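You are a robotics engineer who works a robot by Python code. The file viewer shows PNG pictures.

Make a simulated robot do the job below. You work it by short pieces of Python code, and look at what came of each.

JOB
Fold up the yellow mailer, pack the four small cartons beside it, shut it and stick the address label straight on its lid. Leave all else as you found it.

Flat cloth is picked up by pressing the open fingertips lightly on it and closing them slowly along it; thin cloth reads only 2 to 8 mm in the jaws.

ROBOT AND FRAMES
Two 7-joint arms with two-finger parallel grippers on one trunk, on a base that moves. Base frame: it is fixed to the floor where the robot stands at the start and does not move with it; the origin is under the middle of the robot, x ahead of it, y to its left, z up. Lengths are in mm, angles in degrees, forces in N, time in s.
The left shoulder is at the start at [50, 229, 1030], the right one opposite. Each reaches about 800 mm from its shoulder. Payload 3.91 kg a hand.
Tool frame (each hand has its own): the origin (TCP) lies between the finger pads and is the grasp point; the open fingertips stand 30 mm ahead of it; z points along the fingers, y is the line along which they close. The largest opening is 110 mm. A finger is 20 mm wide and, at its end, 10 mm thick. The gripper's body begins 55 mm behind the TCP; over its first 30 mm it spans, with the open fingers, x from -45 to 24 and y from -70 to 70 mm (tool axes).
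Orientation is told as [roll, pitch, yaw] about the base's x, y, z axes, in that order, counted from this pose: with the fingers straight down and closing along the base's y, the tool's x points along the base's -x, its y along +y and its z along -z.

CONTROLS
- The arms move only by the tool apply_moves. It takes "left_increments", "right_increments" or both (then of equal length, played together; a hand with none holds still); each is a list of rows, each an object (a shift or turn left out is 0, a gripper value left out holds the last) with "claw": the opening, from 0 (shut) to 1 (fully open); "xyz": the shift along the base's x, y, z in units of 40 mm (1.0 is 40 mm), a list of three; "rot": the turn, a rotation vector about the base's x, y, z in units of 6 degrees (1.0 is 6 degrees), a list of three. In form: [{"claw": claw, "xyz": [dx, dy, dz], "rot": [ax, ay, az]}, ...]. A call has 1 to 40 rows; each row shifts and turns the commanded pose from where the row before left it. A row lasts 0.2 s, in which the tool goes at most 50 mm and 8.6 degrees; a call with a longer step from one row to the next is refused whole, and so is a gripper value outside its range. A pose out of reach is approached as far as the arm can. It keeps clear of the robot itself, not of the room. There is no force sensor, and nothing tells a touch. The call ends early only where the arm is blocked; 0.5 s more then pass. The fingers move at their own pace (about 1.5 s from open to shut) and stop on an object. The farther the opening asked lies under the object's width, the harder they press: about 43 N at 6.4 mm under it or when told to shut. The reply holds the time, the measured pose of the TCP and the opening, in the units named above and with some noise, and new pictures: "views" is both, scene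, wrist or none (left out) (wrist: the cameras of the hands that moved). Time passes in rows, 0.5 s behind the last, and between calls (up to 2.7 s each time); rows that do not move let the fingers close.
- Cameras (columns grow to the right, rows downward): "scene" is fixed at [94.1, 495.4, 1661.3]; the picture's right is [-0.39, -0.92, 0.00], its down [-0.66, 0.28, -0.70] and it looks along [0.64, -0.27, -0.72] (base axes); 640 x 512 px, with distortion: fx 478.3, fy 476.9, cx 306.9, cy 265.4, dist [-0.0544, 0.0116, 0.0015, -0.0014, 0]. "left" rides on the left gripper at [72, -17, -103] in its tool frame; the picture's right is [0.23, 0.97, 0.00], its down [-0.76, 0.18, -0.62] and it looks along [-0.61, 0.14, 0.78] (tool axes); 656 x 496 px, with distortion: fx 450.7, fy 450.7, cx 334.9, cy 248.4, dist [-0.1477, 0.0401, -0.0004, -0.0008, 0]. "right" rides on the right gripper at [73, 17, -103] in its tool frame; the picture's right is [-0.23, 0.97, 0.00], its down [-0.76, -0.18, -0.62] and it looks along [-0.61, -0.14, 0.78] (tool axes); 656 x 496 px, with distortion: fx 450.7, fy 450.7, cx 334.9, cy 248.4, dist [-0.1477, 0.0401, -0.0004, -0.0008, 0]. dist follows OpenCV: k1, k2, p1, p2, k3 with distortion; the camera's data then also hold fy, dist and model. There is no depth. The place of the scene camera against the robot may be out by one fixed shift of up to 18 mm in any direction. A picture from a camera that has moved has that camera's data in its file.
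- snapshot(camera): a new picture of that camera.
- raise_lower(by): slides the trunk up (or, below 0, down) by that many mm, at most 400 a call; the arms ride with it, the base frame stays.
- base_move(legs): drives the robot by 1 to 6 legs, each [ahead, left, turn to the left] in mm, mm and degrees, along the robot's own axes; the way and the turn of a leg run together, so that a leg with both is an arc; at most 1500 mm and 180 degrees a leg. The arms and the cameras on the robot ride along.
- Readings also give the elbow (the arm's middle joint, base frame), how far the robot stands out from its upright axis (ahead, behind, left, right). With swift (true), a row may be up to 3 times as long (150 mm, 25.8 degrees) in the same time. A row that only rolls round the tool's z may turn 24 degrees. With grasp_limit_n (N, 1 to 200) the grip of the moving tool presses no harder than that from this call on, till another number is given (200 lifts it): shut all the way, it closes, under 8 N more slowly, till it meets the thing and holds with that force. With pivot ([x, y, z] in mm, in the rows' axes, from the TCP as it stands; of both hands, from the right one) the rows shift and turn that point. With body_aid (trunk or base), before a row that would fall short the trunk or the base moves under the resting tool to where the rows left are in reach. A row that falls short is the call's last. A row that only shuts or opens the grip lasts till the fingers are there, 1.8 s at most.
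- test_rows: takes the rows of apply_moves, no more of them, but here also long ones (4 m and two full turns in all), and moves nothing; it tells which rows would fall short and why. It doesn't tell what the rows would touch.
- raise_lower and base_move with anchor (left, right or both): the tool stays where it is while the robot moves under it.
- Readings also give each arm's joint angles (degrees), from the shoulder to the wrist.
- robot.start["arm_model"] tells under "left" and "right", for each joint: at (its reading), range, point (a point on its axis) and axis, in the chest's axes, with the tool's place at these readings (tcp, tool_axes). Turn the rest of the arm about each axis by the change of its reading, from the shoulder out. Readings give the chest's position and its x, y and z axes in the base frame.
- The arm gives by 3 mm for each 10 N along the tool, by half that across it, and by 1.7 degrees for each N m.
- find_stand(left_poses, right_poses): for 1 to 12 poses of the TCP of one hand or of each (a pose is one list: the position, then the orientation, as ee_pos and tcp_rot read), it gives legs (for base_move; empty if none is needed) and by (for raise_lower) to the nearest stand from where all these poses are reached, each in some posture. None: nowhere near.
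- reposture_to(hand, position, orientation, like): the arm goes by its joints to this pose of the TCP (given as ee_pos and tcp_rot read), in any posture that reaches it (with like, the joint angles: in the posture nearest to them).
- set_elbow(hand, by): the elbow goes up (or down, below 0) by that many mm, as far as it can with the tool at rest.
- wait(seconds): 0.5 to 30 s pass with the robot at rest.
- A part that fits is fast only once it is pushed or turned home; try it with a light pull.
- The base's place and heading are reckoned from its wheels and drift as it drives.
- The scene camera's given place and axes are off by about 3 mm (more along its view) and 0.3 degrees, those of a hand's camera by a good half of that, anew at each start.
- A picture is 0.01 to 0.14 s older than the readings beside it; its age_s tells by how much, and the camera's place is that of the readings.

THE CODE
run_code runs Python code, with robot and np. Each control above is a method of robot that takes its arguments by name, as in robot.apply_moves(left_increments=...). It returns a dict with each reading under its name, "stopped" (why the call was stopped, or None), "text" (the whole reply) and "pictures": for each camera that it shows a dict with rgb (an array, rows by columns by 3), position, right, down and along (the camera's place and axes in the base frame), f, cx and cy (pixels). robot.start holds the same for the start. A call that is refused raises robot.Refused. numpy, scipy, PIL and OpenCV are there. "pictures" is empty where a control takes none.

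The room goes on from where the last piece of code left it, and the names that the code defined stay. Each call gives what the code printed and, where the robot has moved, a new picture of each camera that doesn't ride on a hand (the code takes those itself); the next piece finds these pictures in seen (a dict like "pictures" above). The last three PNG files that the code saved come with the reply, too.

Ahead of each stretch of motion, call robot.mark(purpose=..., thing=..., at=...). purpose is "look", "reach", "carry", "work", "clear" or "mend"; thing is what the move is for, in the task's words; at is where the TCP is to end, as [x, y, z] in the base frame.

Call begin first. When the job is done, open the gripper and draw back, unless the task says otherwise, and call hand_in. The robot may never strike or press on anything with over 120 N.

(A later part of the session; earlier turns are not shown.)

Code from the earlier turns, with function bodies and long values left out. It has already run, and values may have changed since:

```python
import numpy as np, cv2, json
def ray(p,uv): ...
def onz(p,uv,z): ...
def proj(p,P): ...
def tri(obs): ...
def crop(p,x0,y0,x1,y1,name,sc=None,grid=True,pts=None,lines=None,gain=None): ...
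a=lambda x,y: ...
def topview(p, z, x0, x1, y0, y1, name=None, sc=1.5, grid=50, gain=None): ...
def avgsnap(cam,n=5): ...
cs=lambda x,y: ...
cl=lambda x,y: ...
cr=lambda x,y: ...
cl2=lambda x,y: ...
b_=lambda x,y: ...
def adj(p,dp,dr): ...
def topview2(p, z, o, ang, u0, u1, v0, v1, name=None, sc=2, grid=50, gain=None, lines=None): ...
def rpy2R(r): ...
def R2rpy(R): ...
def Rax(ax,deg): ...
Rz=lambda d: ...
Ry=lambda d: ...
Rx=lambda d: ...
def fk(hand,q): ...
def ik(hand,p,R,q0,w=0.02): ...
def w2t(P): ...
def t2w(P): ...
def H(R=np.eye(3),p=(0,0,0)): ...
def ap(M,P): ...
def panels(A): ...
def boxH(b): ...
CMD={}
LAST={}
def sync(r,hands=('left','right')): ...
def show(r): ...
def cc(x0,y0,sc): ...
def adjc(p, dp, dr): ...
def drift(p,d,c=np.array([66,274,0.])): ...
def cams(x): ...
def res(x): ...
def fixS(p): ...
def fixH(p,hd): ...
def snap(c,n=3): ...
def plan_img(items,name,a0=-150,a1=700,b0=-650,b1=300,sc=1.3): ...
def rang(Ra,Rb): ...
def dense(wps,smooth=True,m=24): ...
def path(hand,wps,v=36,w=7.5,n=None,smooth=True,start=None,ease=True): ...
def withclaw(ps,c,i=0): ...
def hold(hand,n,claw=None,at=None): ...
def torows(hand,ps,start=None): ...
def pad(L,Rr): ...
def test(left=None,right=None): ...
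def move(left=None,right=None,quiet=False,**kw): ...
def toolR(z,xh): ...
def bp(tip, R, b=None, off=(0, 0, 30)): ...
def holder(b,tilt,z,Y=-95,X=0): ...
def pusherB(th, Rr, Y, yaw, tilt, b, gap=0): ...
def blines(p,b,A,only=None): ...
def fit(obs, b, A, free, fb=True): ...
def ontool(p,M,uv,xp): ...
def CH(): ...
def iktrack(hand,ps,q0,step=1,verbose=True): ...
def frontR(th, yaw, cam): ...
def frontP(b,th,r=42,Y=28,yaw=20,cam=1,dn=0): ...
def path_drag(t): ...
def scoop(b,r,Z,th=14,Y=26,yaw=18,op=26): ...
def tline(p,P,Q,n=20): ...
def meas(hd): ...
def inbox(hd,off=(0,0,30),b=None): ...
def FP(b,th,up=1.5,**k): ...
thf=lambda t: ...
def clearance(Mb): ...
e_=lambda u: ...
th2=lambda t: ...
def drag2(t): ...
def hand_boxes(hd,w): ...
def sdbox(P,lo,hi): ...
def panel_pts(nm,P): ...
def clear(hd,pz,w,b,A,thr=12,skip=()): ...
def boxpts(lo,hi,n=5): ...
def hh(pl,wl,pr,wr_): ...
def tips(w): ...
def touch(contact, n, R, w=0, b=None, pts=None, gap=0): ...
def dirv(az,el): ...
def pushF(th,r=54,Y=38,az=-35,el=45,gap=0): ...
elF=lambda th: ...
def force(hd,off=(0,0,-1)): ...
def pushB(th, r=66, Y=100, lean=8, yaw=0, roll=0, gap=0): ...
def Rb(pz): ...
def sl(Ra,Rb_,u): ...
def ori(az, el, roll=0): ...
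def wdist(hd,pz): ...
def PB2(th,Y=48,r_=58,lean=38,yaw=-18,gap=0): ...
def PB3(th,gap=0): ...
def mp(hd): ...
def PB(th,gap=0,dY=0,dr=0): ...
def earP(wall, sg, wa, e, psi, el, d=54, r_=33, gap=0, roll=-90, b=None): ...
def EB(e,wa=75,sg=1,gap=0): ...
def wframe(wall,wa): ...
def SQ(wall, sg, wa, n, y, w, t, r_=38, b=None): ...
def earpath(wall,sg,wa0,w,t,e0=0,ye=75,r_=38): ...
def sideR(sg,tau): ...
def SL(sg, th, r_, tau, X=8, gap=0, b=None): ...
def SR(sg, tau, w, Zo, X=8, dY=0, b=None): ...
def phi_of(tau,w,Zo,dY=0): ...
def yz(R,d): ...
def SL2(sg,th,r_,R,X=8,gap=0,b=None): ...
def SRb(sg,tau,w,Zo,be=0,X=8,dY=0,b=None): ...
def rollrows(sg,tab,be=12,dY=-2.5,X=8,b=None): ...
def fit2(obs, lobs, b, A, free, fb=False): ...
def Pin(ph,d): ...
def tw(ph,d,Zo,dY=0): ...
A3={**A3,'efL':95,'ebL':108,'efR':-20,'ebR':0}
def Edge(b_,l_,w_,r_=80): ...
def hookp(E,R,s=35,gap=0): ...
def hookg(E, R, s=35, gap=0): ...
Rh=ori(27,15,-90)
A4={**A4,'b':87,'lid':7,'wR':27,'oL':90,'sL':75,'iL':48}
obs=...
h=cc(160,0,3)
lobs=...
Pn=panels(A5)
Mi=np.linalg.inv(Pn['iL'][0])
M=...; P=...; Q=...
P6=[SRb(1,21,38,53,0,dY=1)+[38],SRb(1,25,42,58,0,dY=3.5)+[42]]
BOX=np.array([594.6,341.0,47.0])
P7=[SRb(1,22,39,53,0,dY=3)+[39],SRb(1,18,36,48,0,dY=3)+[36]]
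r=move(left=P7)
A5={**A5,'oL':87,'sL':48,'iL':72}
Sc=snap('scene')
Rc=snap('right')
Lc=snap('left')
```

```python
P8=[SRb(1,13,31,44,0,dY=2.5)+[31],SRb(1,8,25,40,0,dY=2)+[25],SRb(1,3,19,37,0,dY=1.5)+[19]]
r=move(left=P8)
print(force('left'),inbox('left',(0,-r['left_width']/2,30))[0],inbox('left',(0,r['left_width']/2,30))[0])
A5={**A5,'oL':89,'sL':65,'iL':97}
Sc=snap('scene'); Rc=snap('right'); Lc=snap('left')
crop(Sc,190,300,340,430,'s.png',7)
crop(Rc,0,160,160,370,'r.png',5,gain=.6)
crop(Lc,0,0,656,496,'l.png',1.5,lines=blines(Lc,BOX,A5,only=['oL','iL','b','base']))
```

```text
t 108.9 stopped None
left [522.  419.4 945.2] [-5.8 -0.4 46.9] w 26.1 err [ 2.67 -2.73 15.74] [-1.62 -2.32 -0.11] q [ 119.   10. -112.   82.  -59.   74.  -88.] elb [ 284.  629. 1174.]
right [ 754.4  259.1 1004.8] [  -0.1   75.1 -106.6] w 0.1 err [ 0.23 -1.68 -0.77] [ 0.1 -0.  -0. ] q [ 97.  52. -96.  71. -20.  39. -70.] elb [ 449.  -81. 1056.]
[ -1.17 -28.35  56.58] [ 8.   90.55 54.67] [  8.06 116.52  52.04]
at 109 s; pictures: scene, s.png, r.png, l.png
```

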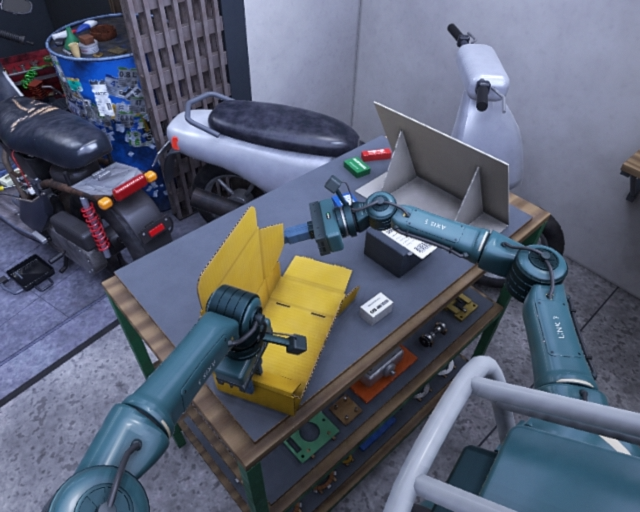

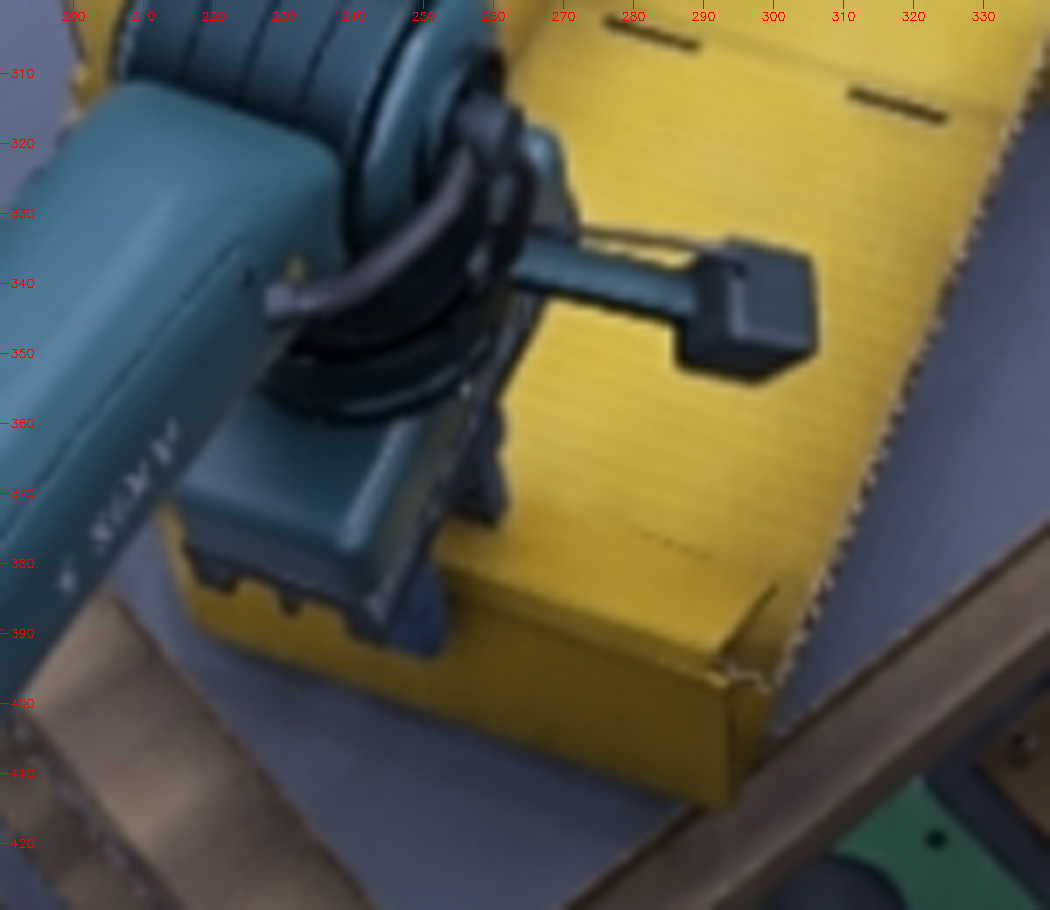

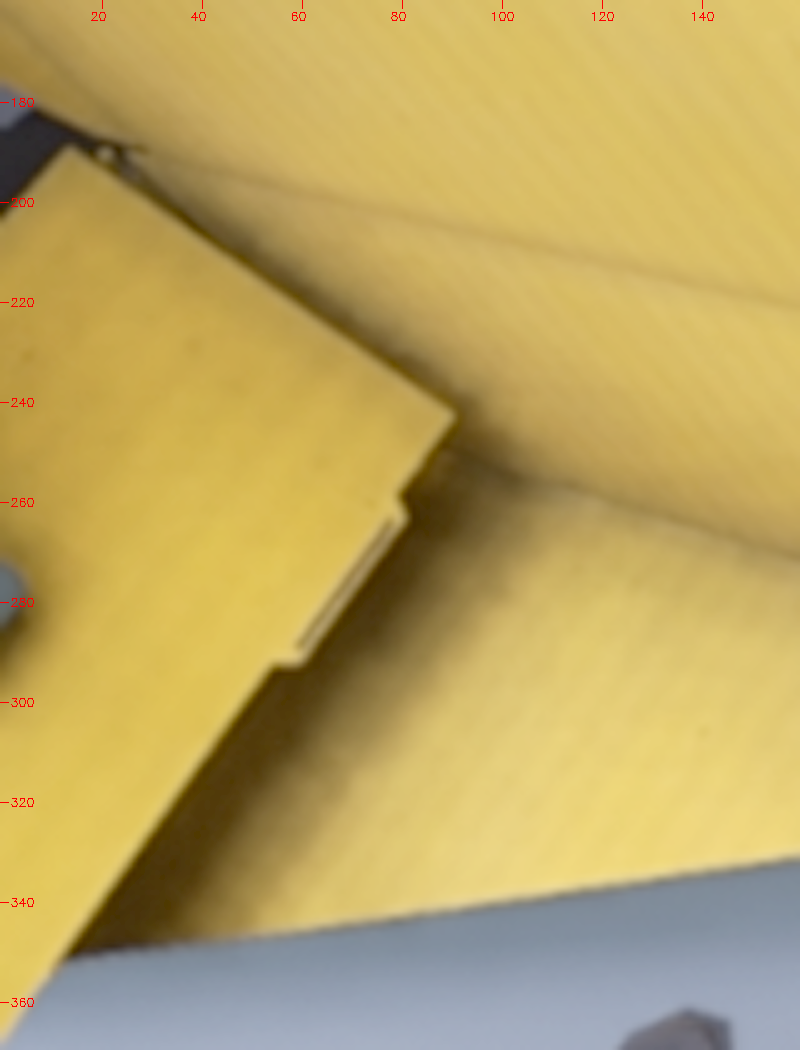

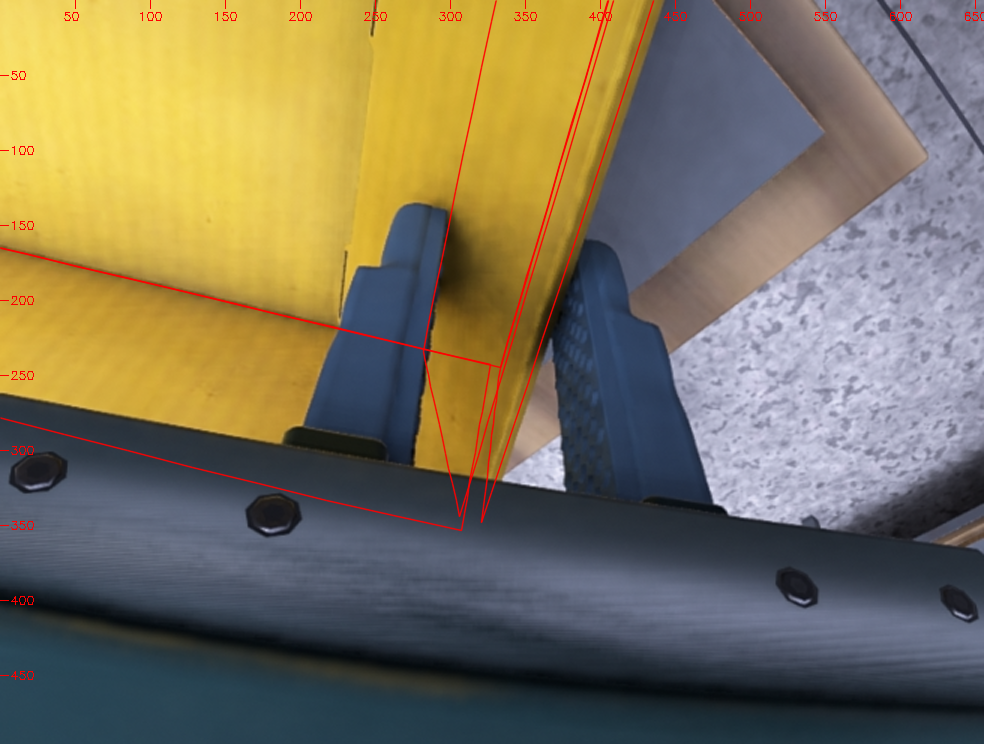

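```python
crop(Sc,265,360,325,425,'s.png',14,gain=.7)
crop(Lc,200,0,480,330,'l.png',3.2)
```

```text
at 109 s; pictures: s.png, l.png
```

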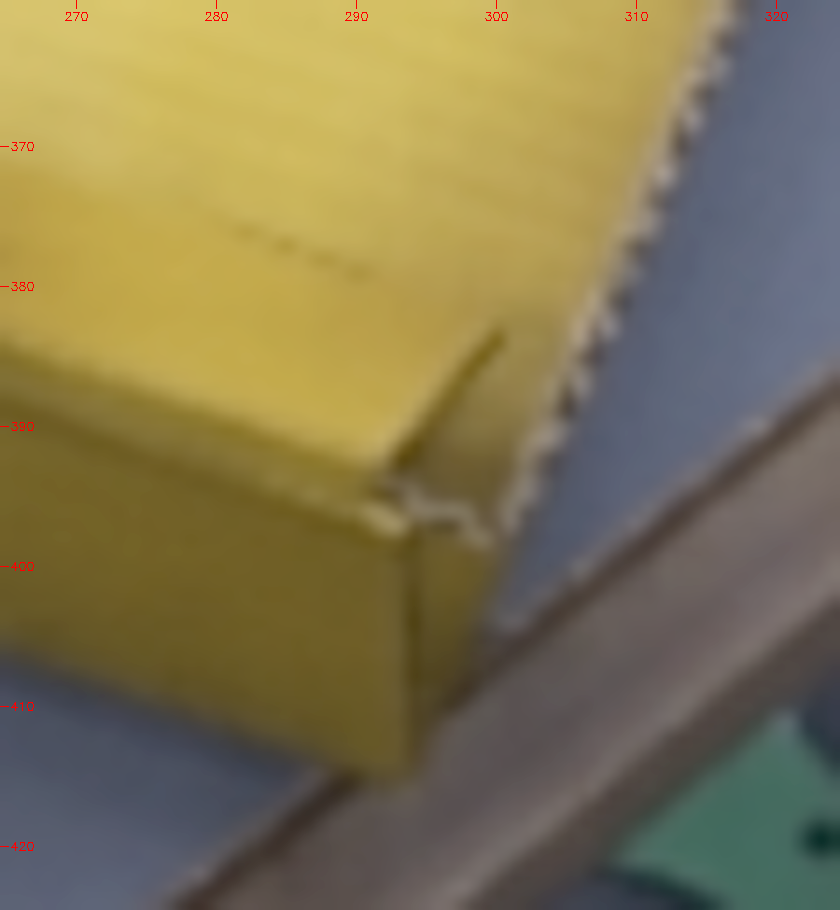

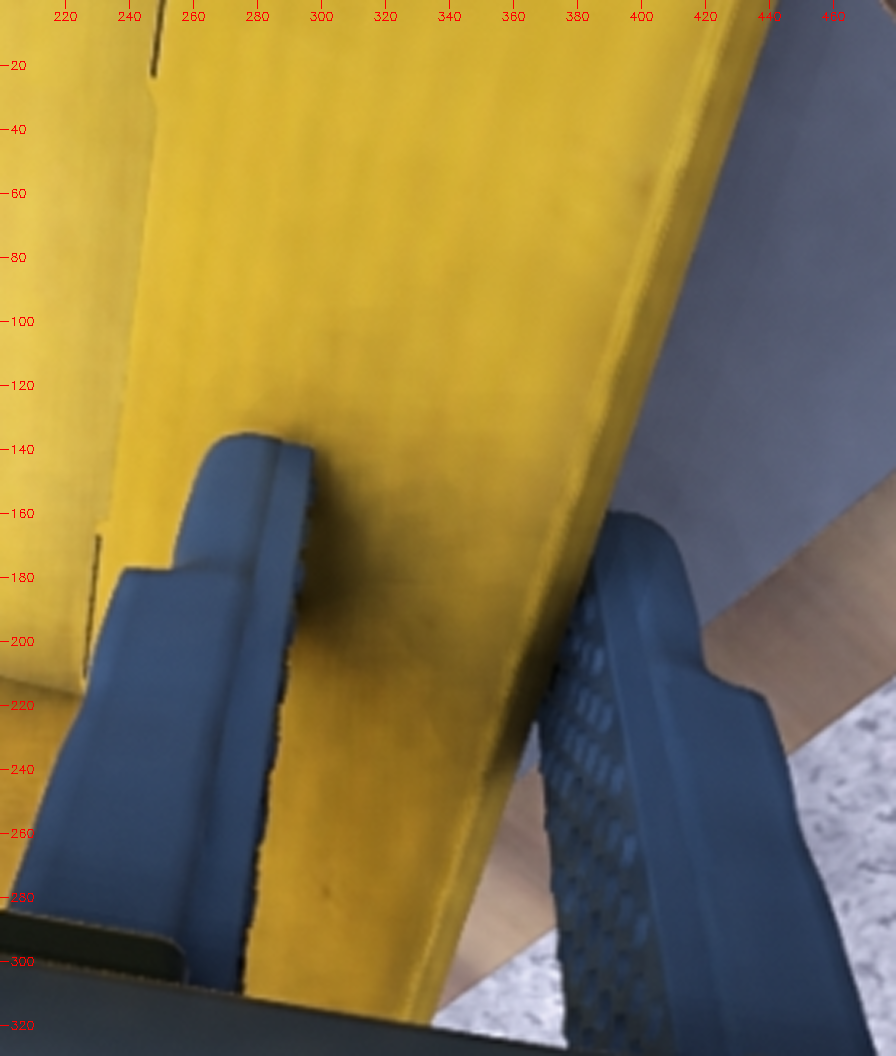

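```python
h=cc(265,360,14)
obs=[(Sc,h(500,325),'iL',(-69,66,-1.3)),(Sc,h(410,785),'oL',(-75,0)),(Sc,h(492,545),'f',(-68,112)),(Sc,h(385,470),'iL',(-71,0,-1.3)),(Sc,h(410,535),'oL',(-75,68,-1.3))]
h=cc(0,160,5)
obs+=[(Rc,h(456,415),'iL',(69,66,-1.3)),(Rc,h(70,145),'iL',(71,0,-1.3))]
h=cc(200,0,3.2)
lobs=[(Lc,h(735,0),'iL',(0,0,-1.3),(1,0,-1.3)),(Lc,h(408,1000),'iL',(0,0,-1.3),(1,0,-1.3)),(Lc,h(778,0),'oL',(0,68,-1.3),(1,68,-1.3)),(Lc,h(438,1010),'oL',(0,68,-1.3),(1,68,-1.3)),(Lc,h(157,110),'iL',(0,66,-1.3),(1,66,-1.3)),(Lc,h(110,510),'iL',(0,66,-1.3),(1,66,-1.3))]
b2,A6=fit2(obs,lobs,BOX,{**A5,'sL':40,'iL':90},['oL','sL','iL','f'],fb=True)
b2,A6=fit2(obs,lobs,BOX,{**A5,'sL':40,'iL':90},['oL','sL','iL','f'],fb=False)
Pn=panels(A6); Mi=np.linalg.inv(Pn['iL'][0])
print('spine crease',ap(Pn['sL'][0],[0,0,0]),'inner crease',ap(Pn['iL'][0],[0,0,0]),'end',ap(Pn['iL'][0],[0,66,0]))
for e in (88,92,96):
    M,P=panels({**A6,'efL':e})['efL']; Q=ap(M,P[[2,3,4]]); print(e,Q[:2].round(),ap(Mi,Q)[:2,1:].round(1).tolist())
```

```text
box [593.  343.6  47. ] {'oL': 91.1, 'sL': 14.7, 'iL': 117.5, 'f': 78.8} res [-0.2 -1.3 -1.   0.2  0.3 -0.6 -1.4 -1.4 -1.8 -0.9  0.2  0.4  0.8  3.5 -0.1  1.1  0.1 -0.5  0.4 -0.2]
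box [594.6 341.   47. ] {'oL': 88.7, 'sL': 17.2, 'iL': 117.4, 'f': 79.5} res [ 0.3 -1.2  0.1 -1.1  0.9 -2.2 -0.9 -1.3 -1.3 -0.8 -0.5  1.3 -0.   4.4 -0.2  1.2  0.  -0.4  0.3 -0.2]
spine crease [  0.   117.08  69.28] inner crease [  0.   115.16  76.01] end [ 0.   67.11 30.76]
88 [[-13. 114.  63.]
 [-41. 114.  71.]] [[9.1, 8.7], [4.8, 2.9]]
92 [[-13. 110.  63.]
 [-41. 110.  71.]] [[12.7, 5.3], [7.2, 0.7]]
96 [[-14. 105.  63.]
 [-41. 107.  71.]] [[16.4, 1.9], [9.5, -1.5]]
at 109 s; pictures: none, as the robot has not moved
```

```python
BOX=np.array([593.8,342.3,47.0]); Bi=np.linalg.inv(boxH(BOX))
A6={**A6,'oL':88,'sL':28,'iL':78,'f':79,'b':86,'lid':6,'wR':27,'efL':88,'ebL':88}
tR=inbox('right')[0]; print(tR)
Rf=ori(15,28,-90)
def pushf(fa,Y,R,gap=0,r_=56):
    o,rad,nv=wframe('f',fa); return touch(o+rad*r_+np.array([0,Y,0])-nv*1.3,-nv,R,gap=gap)
wp=[bp(tR+[5,-24,0],Rh),bp([-20,-180,135],sl(Rh,Rf,.2)),bp([-105,-115,105],sl(Rh,Rf,.7)),pushf(79,-55,Rf,gap=22),pushf(79,-50,Rf,gap=3)]
Q4=path('right',wp,v=42,w=8)
Q5=path('right',[pushf(91,-50,Rf,gap=-1)],n=2,start=Q4[-1])
for i,pz in enumerate(Q4+Q5): print(i,ap(Bi,pz[0]+30*pz[1][:,2]).round(),round(wdist('right',pz)),clear('right',pz,0,BOX,{**A6,'b':80,'lid':0,'wR':0} if i else A6,thr=15),hh(CMD['left'],38,pz,0))
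o=iktrack('right',Q4+Q5,LAST['right_joint angles'],step=3)
# clearance to the white carton
def cdist(hd,pz,w,lo,hi):
    Mh=H(pz[1],pz[0]); return min((round(float(sdbox(w2t(ap(Mh,boxpts(l,h_))),np.array(lo,float),np.array(hi,float)).min()),1),k) for k,(l,h_) in hand_boxes(hd,w).items())
print([cdist('right',pz,0,(35,-392,0),(77,-326,28)) for pz in Q4+Q5])
test(right=Q4+Q5)
```

```text
[  74.62 -161.26  135.09]
0 [  81. -180.  135.] 540 [] (215.6, 'body', 'body')
1 [  48. -194.  135.] 525 [] (229.3, 'body', 'body')
2 [   9. -190.  135.] 496 [] (232.3, 'body', 'tip-')
3 [ -26. -176.  135.] 461 [] (218.6, 'body', 'tip-')
4 [ -58. -155.  128.] 420 [] (200.9, 'body', 'tip-')
5 [ -86. -132.  116.] 378 [] (186.6, 'body', 'tip-')
6 [-111. -108.   99.] 338 [] (176.2, 'body', 'tip-')
7 [-121.  -82.   72.] 306 [] (165.5, 'cam', 'body')
8 [-114.  -54.   50.] 283 [] (142.5, 'cam', 'body')
9 [-97. -50.  54.] 290 [(2.3, 'tip+', 'f'), (4.5, 'tip-', 'f')] (127.9, 'cam', 'body')
10 [-89. -50.  56.] 296 [(-4.6, 'tip+', 'f'), (-2.7, 'tip-', 'f')] (122.0, 'cam', 'body')
11 [-80. -50.  57.] 302 [(-6.0, 'tip+', 'f'), (-5.5, 'tip-', 'f'), (10.3, 'fin+', 'f'), (13.8, 'fin-', 'f')] (116.6, 'cam', 'body')
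0 [ 95.  49. -95.  64. -19.  44. -73.] 0.0 elb [ 266. -452.   19.]
3 [ 103.   71. -100.   90.  -28.   39.  -63.] 0.0 elb [ 169. -515.   23.]
6 [ 109.   89. -105.  120.  -61.   31.  -29.] 0.0 elb [  78. -538.    4.]
9 [ 105.   83. -108.  131.  -99.   25.    9.] 0.0 elb [ 105. -535.    8.]
11 [ 105.   80. -108.  128. -100.   24.   12.] 0.0 elb [ 124. -530.   14.]
[(116.3, 'body'), (107.7, 'body'), (93.8, 'body'), (90.4, 'body'), (86.9, 'body'), (78.7, 'body'), (64.6, 'tip+'), (43.5, 'body'), (34.1, 'body'), (29.0, 'body'), (28.3, 'body'), (29.6, 'body')]
12 rows: every row is in reach
at 109 s; pictures: scene
```

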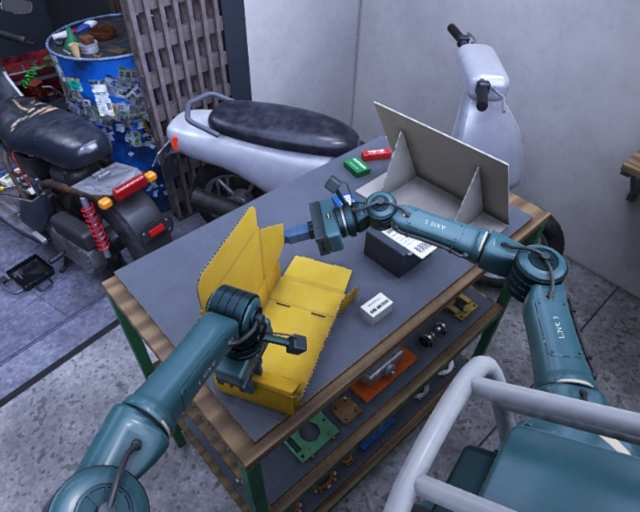

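```python
P9=[SRb(1,8,30,50,0,dY=1)+[30],SRb(1,14,36,56,0,dY=2.5)+[36]]
robot.mark(purpose='mend',thing='front wall of the mailer',at=[float(v) for v in Q5[-1][0]])
r=move(left=P9,right=Q4+Q5)
print(force('left'),force('right'),inbox('left',(0,-r['left_width']/2,30))[0],inbox('left',(0,r['left_width']/2,30))[0],inbox('right')[0])
A7={**A6,'f':90,'b':72,'lid':0,'wR':0,'sL':33,'iL':80}
Sc=snap('scene'); Rc=snap('right'); Lc=snap('left')
crop(Sc,120,190,400,450,'s.png',3.5,lines=blines(Sc,BOX,A7))
crop(Rc,0,0,656,496,'r.png',1.5,lines=blines(Rc,BOX,A7))
crop(Lc,0,0,656,496,'l.png',1.5,lines=blines(Lc,BOX,A7,only=['oL','iL','b','base']))
```

```text
t 111.9 stopped None
left [519.9 421.5 948.6] [-14.    0.   46.9] w 35.9 err [ 0.43 -1.05 -2.86] [-0.  -0.  -0.1] q [ 120.   16. -111.   90.  -62.   66.  -86.] elb [ 273.  659. 1176.]
right [563.1 227.2 933.7] [   0.    62.2 -118. ] w 0.1 err [-0.09  1.09  0.21] [ 0.18 -0.09  0.  ] q [ 108.   80. -112.  129. -101.   23.   12.] elb [ 350. -186. 1051.]
[-3.18 -5.21 -5.76] [4.23 5.21 8.44] [ 7.48 83.39 61.83] [  7.54 118.22  53.15] [-79.48 -49.18  57.71]
at 112 s; pictures: scene, s.png, r.png, l.png
```

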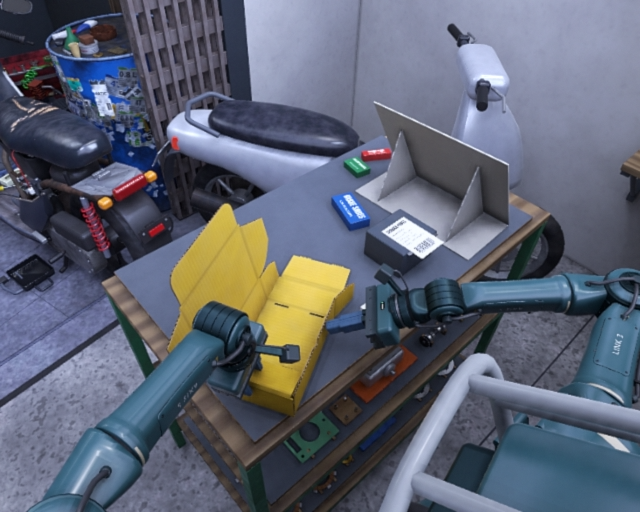

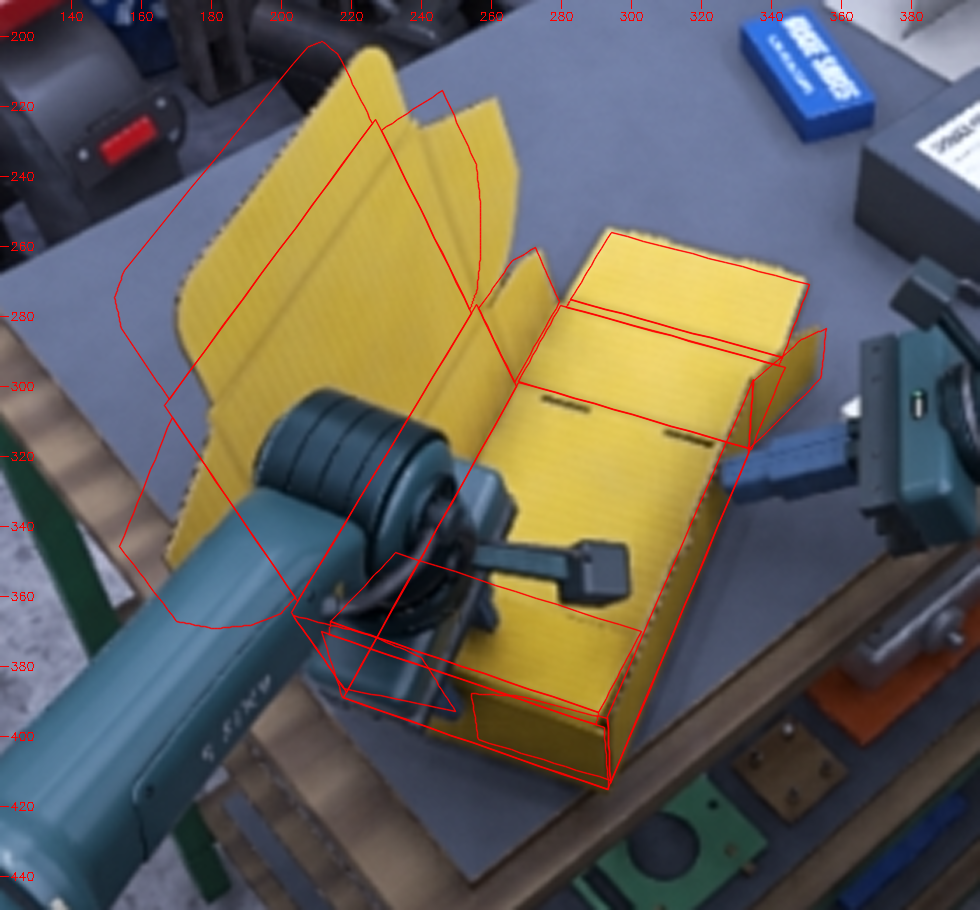

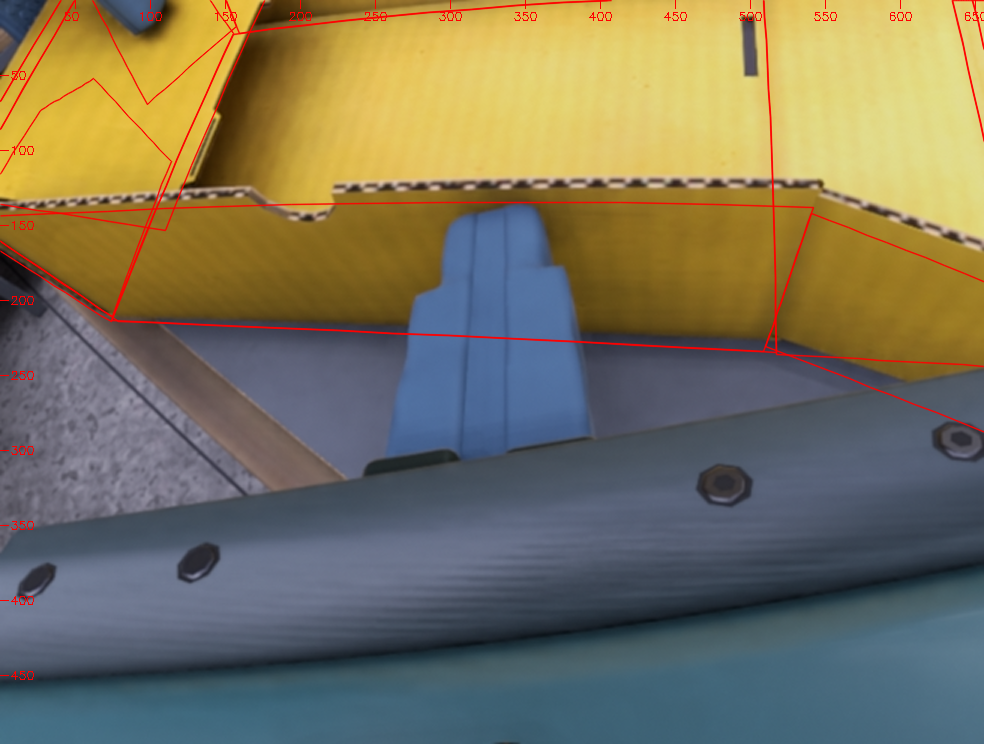

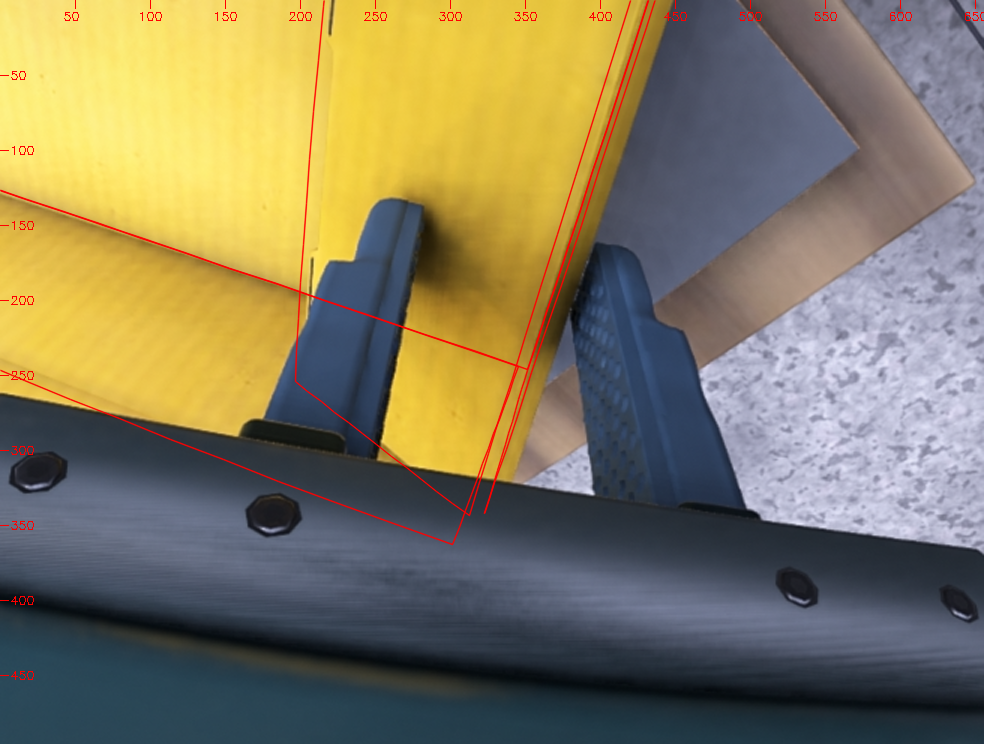

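```python
h=cc(120,190,3.5)
obs=[(Sc,h(413,118),'lid',(143.5,-105)),(Sc,h(208,408),'lid',(143.5,105)),(Sc,h(497,97),'wR',(117,-60)),(Sc,h(537,247),'ebR',(3.5,-71.5)),(Sc,h(484,306),'b',(69,-112)),(Sc,h(608,785),'oL',(-75,0)),(Sc,h(566,404),'base',(39.5,-107.8,1.3)),(Sc,h(688,439),'base',(-39.5,-107.8,1.3)),(Sc,h(609,229),'iR',(69,-66)),(Sc,h(807,281),'iR',(-69,-66))]
obs=[o for o in obs if o[2]!='ebR']
h=cc(0,0,1.5)
obs+=[(Rc,h(820,184),'f',(-68,-112)),(Rc,h(778,339),'f',(0,-112,-1.3)),(Rc,h(751,75),'base',(24,-107.8,1.3))]
lobs=[(Lc,h(668,0),'oL',(0,68,-1.3),(1,68,-1.3)),(Lc,h(518,478),'oL',(0,68,-1.3),(1,68,-1.3)),(Lc,h(332,60),'iL',(0,66,-1.3),(1,66,-1.3)),(Lc,h(318,245),'iL',(0,66,-1.3),(1,66,-1.3)),(Lc,h(640,0),'iL',(0,0,-1.3),(1,0,-1.3)),(Lc,h(490,470),'iL',(0,0,-1.3),(1,0,-1.3)),(Lc,h(10,375),'b',(69,0,1.3),(69,1,1.3))]
b2,A7=fit2(obs,lobs,BOX,{**A7,'b':77,'lid':3},['oL','sL','iL','f','b','lid','wR'],fb=True)
crop(Sc,120,190,400,450,'s.png',3.5,lines=blines(Sc,b2,A7))
crop(Lc,0,0,656,496,'l.png',1.5,lines=blines(Lc,b2,A7,only=['oL','iL','b','base']))
```

```text
box [597.6 343.9  47.7] {'oL': 84.8, 'sL': 33.6, 'iL': 85.2, 'f': 90.5, 'b': 77.1, 'lid': 3.5, 'wR': 18.4} res [-0.4 -0.   0.2  0.5  0.2 -0.5 -1.7 -1.1 -0.6 -0.4 -1.8 -0.8 -1.4 -1.  -2.1 -0.1 -1.9 -0.6  3.  -0.3 -3.7  0.6 -0.7  1.9  2.4 -3.4  0.3 -0.4 -1.4  2.   1. ]
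at 112 s; pictures: s.png, l.png
```

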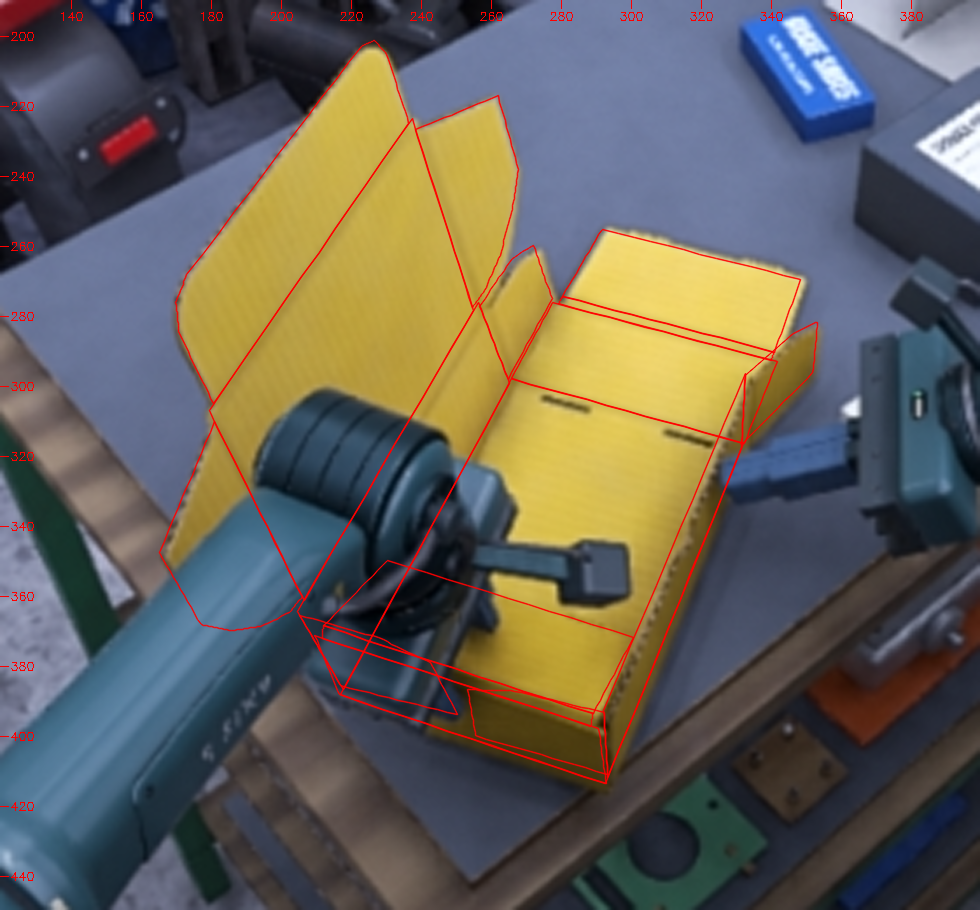

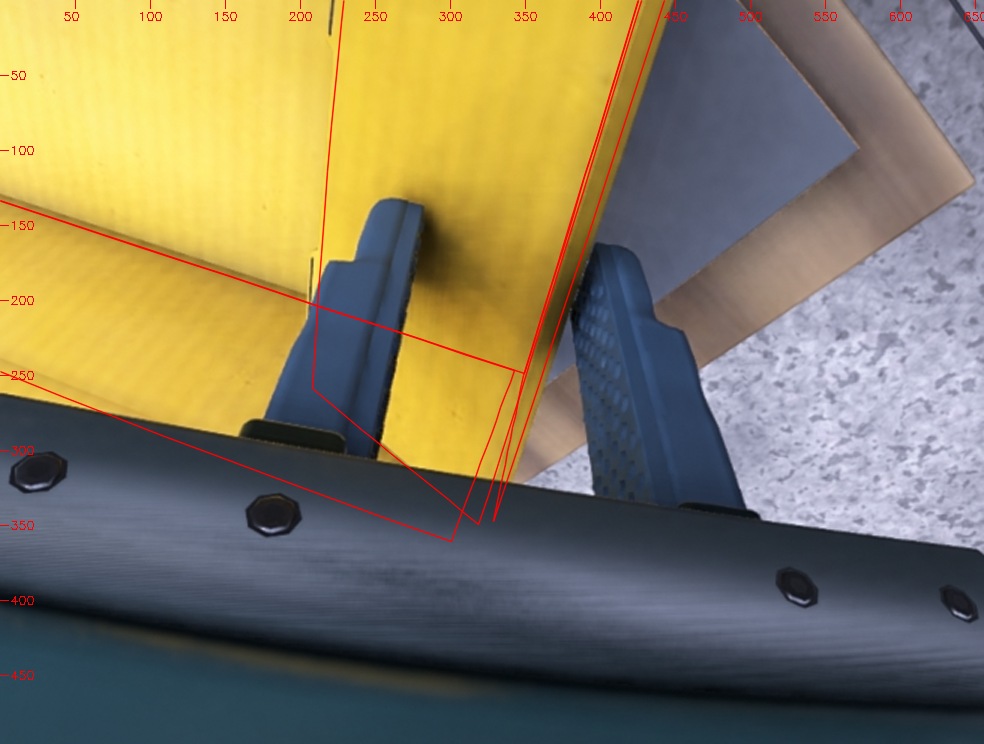

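```python
BOX=np.array([596.6,343.6,47.6]); Bi=np.linalg.inv(boxH(BOX))
A3={**A3,'b':77,'lid':3.5,'wR':18}; E1=Edge(77,3.5,18); print(E1)
tR=inbox('right')[0]
wp=[bp(tR+[-20,-8,14],Rf),bp([-92,-115,108],sl(Rf,Rh,.4)),bp([-10,-190,138],Rh),hookg(E1,Rh,s=-15,gap=14),hookg(E1,Rh,s=35,gap=6)]
Q6=path('right',wp,v=42,w=8)
Q7=path('right',[hookg(E1,Rh,35,0),hookg(Edge(87.5,8,29),Rh,35,-2)],v=16,start=Q6[-1])
for i,pz in enumerate(Q6): print(i,ap(Bi,pz[0]+30*pz[1][:,2]).round(),round(wdist('right',pz)),clear('right',pz,0,BOX,{**A7,'f':86},thr=12))
print(len(Q7))
robot.mark(purpose='work',thing='back wall of the mailer',at=[float(v) for v in Q7[-1][0]])
r=move(right=Q6+Q7)
print(force('left'),inbox('left',(0,-r['left_width']/2,30))[0],inbox('left',(0,r['left_width']/2,30))[0],inbox('right')[0])
A7={**A7,'f':86,'b':87,'lid':8,'wR':29,'oL':86}
Sc=snap('scene'); Rc=snap('right'); Lc=snap('left')
crop(Sc,160,190,400,450,'s.png',4,lines=blines(Sc,BOX,A7))
crop(Rc,0,0,656,496,'r.png',1.5,lines=blines(Rc,BOX,A7))
crop(Lc,0,0,656,496,'l.png',1.5,lines=blines(Lc,BOX,A7,only=['oL','iL','b','base']))
```

```text
[  84.94 -162.06  150.49]
0 [-101.  -54.   70.] 295 []
1 [-106.  -85.   92.] 324 []
2 [ -90. -117.  109.] 368 []
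3 [ -63. -144.  121.] 413 []
4 [ -34. -170.  130.] 458 []
5 [  -4. -194.  140.] 503 []
6 [  35. -201.  148.] 531 []
7 [  75. -194.  152.] 552 []
8 [ 111. -176.  146.] 562 [(10.4, 'fin-', 'wR')]
9 [ 124. -165.  140.] 565 [(4.2, 'fin-', 'wR')]
5
t 115.2 stopped None
left [519.5 421.2 948.6] [-14.    0.1  46.8] w 36.1 err [ 0.03 -1.35 -2.86] [-0.07  0.07 -0.2 ] q [ 120.   16. -111.   89.  -61.   66.  -86.] elb [ 270.  657. 1176.]
right [ 755.3  269.7 1005.9] [  -0.8   75.1 -106.2] w 0.1 err [ 1.33  1.06 -0.95] [ 0.15  0.17 -0.03] q [ 98.  51. -99.  70. -17.  39. -72.] elb [ 457.  -75. 1054.]
[-6.51 -4.58 -5.83] [ 4.93 84.49 61.86] [  5.4  119.52  53.12] [  78.27 -153.85  136.19]
at 115 s; pictures: scene, s.png, r.png, l.png
```

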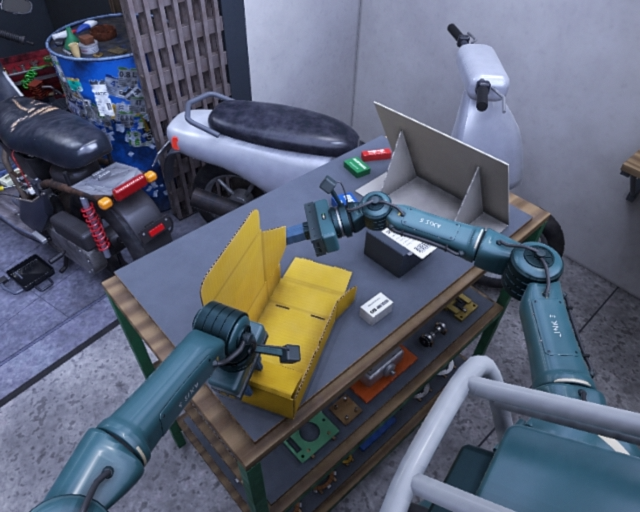

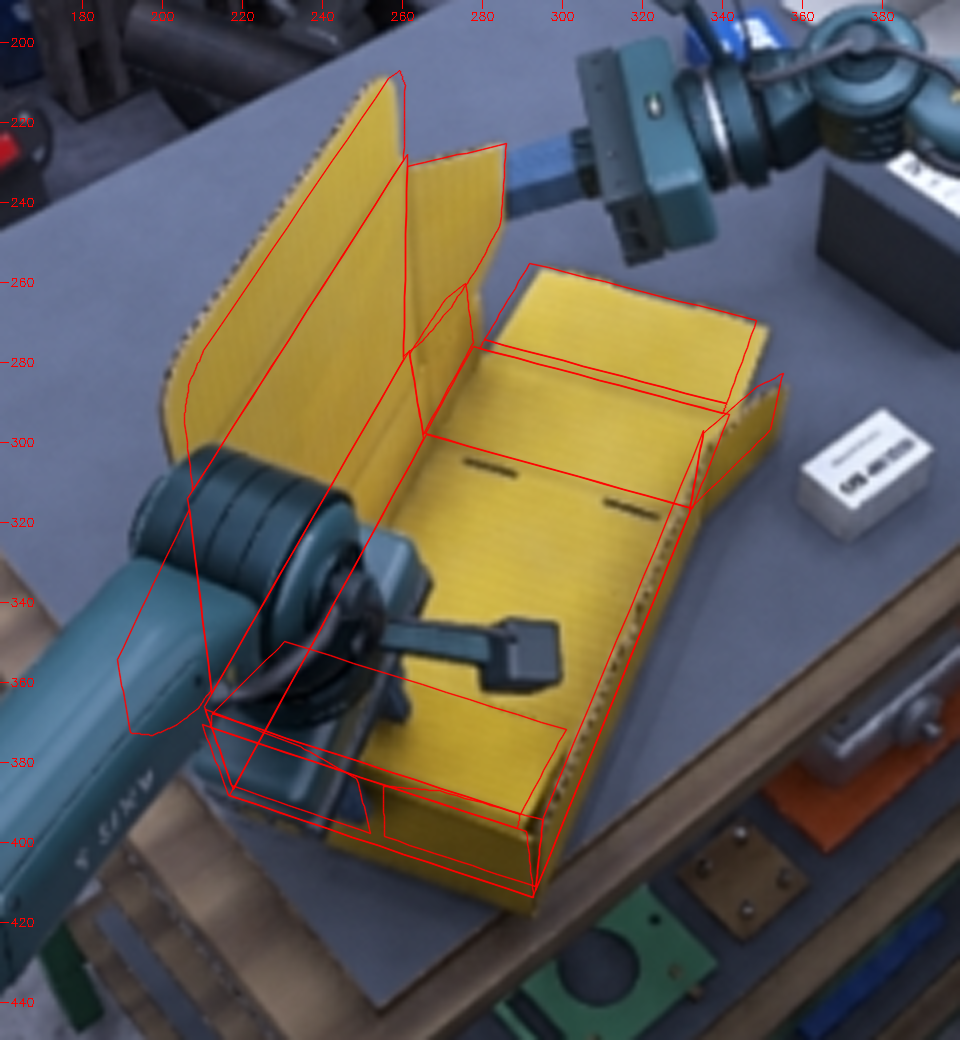

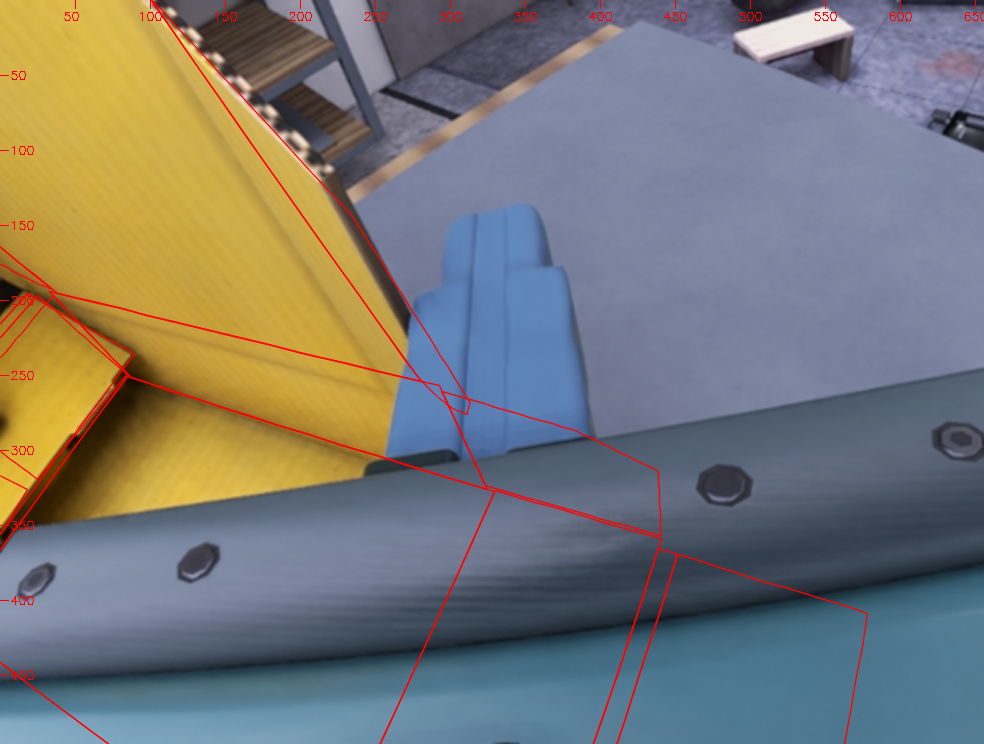

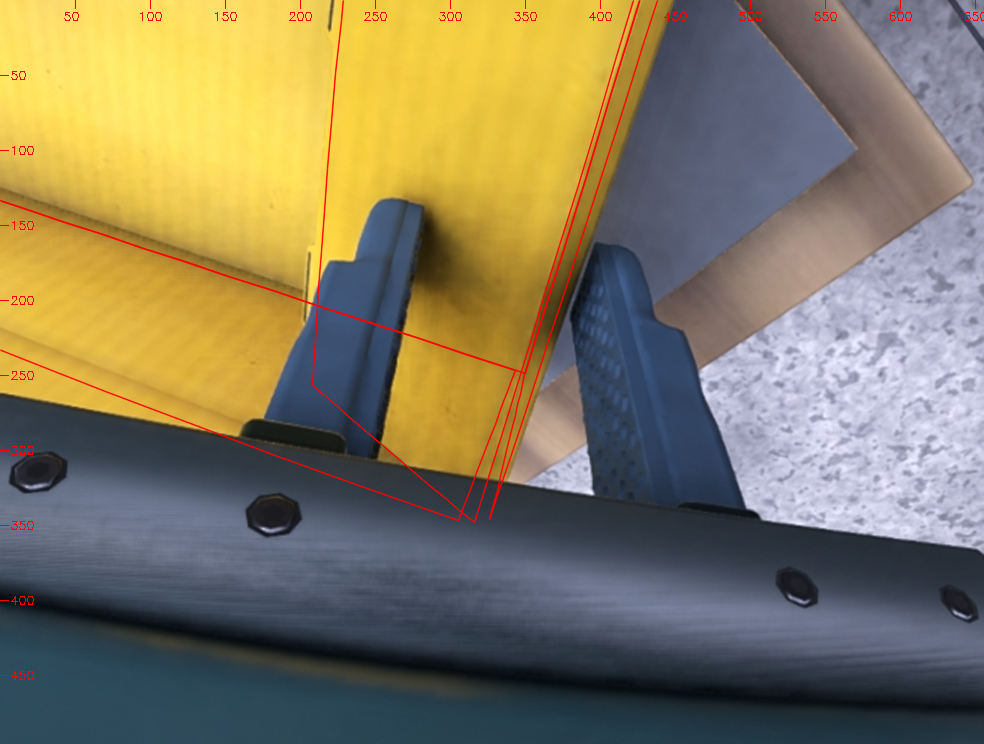

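```python
crop(Sc,240,250,370,430,'s.png',6)
crop(Rc,0,160,280,370,'r.png',4,gain=.6)
crop(Lc,0,0,480,340,'l.png',2.2)
```

```text
at 115 s; pictures: s.png, r.png, l.png
```

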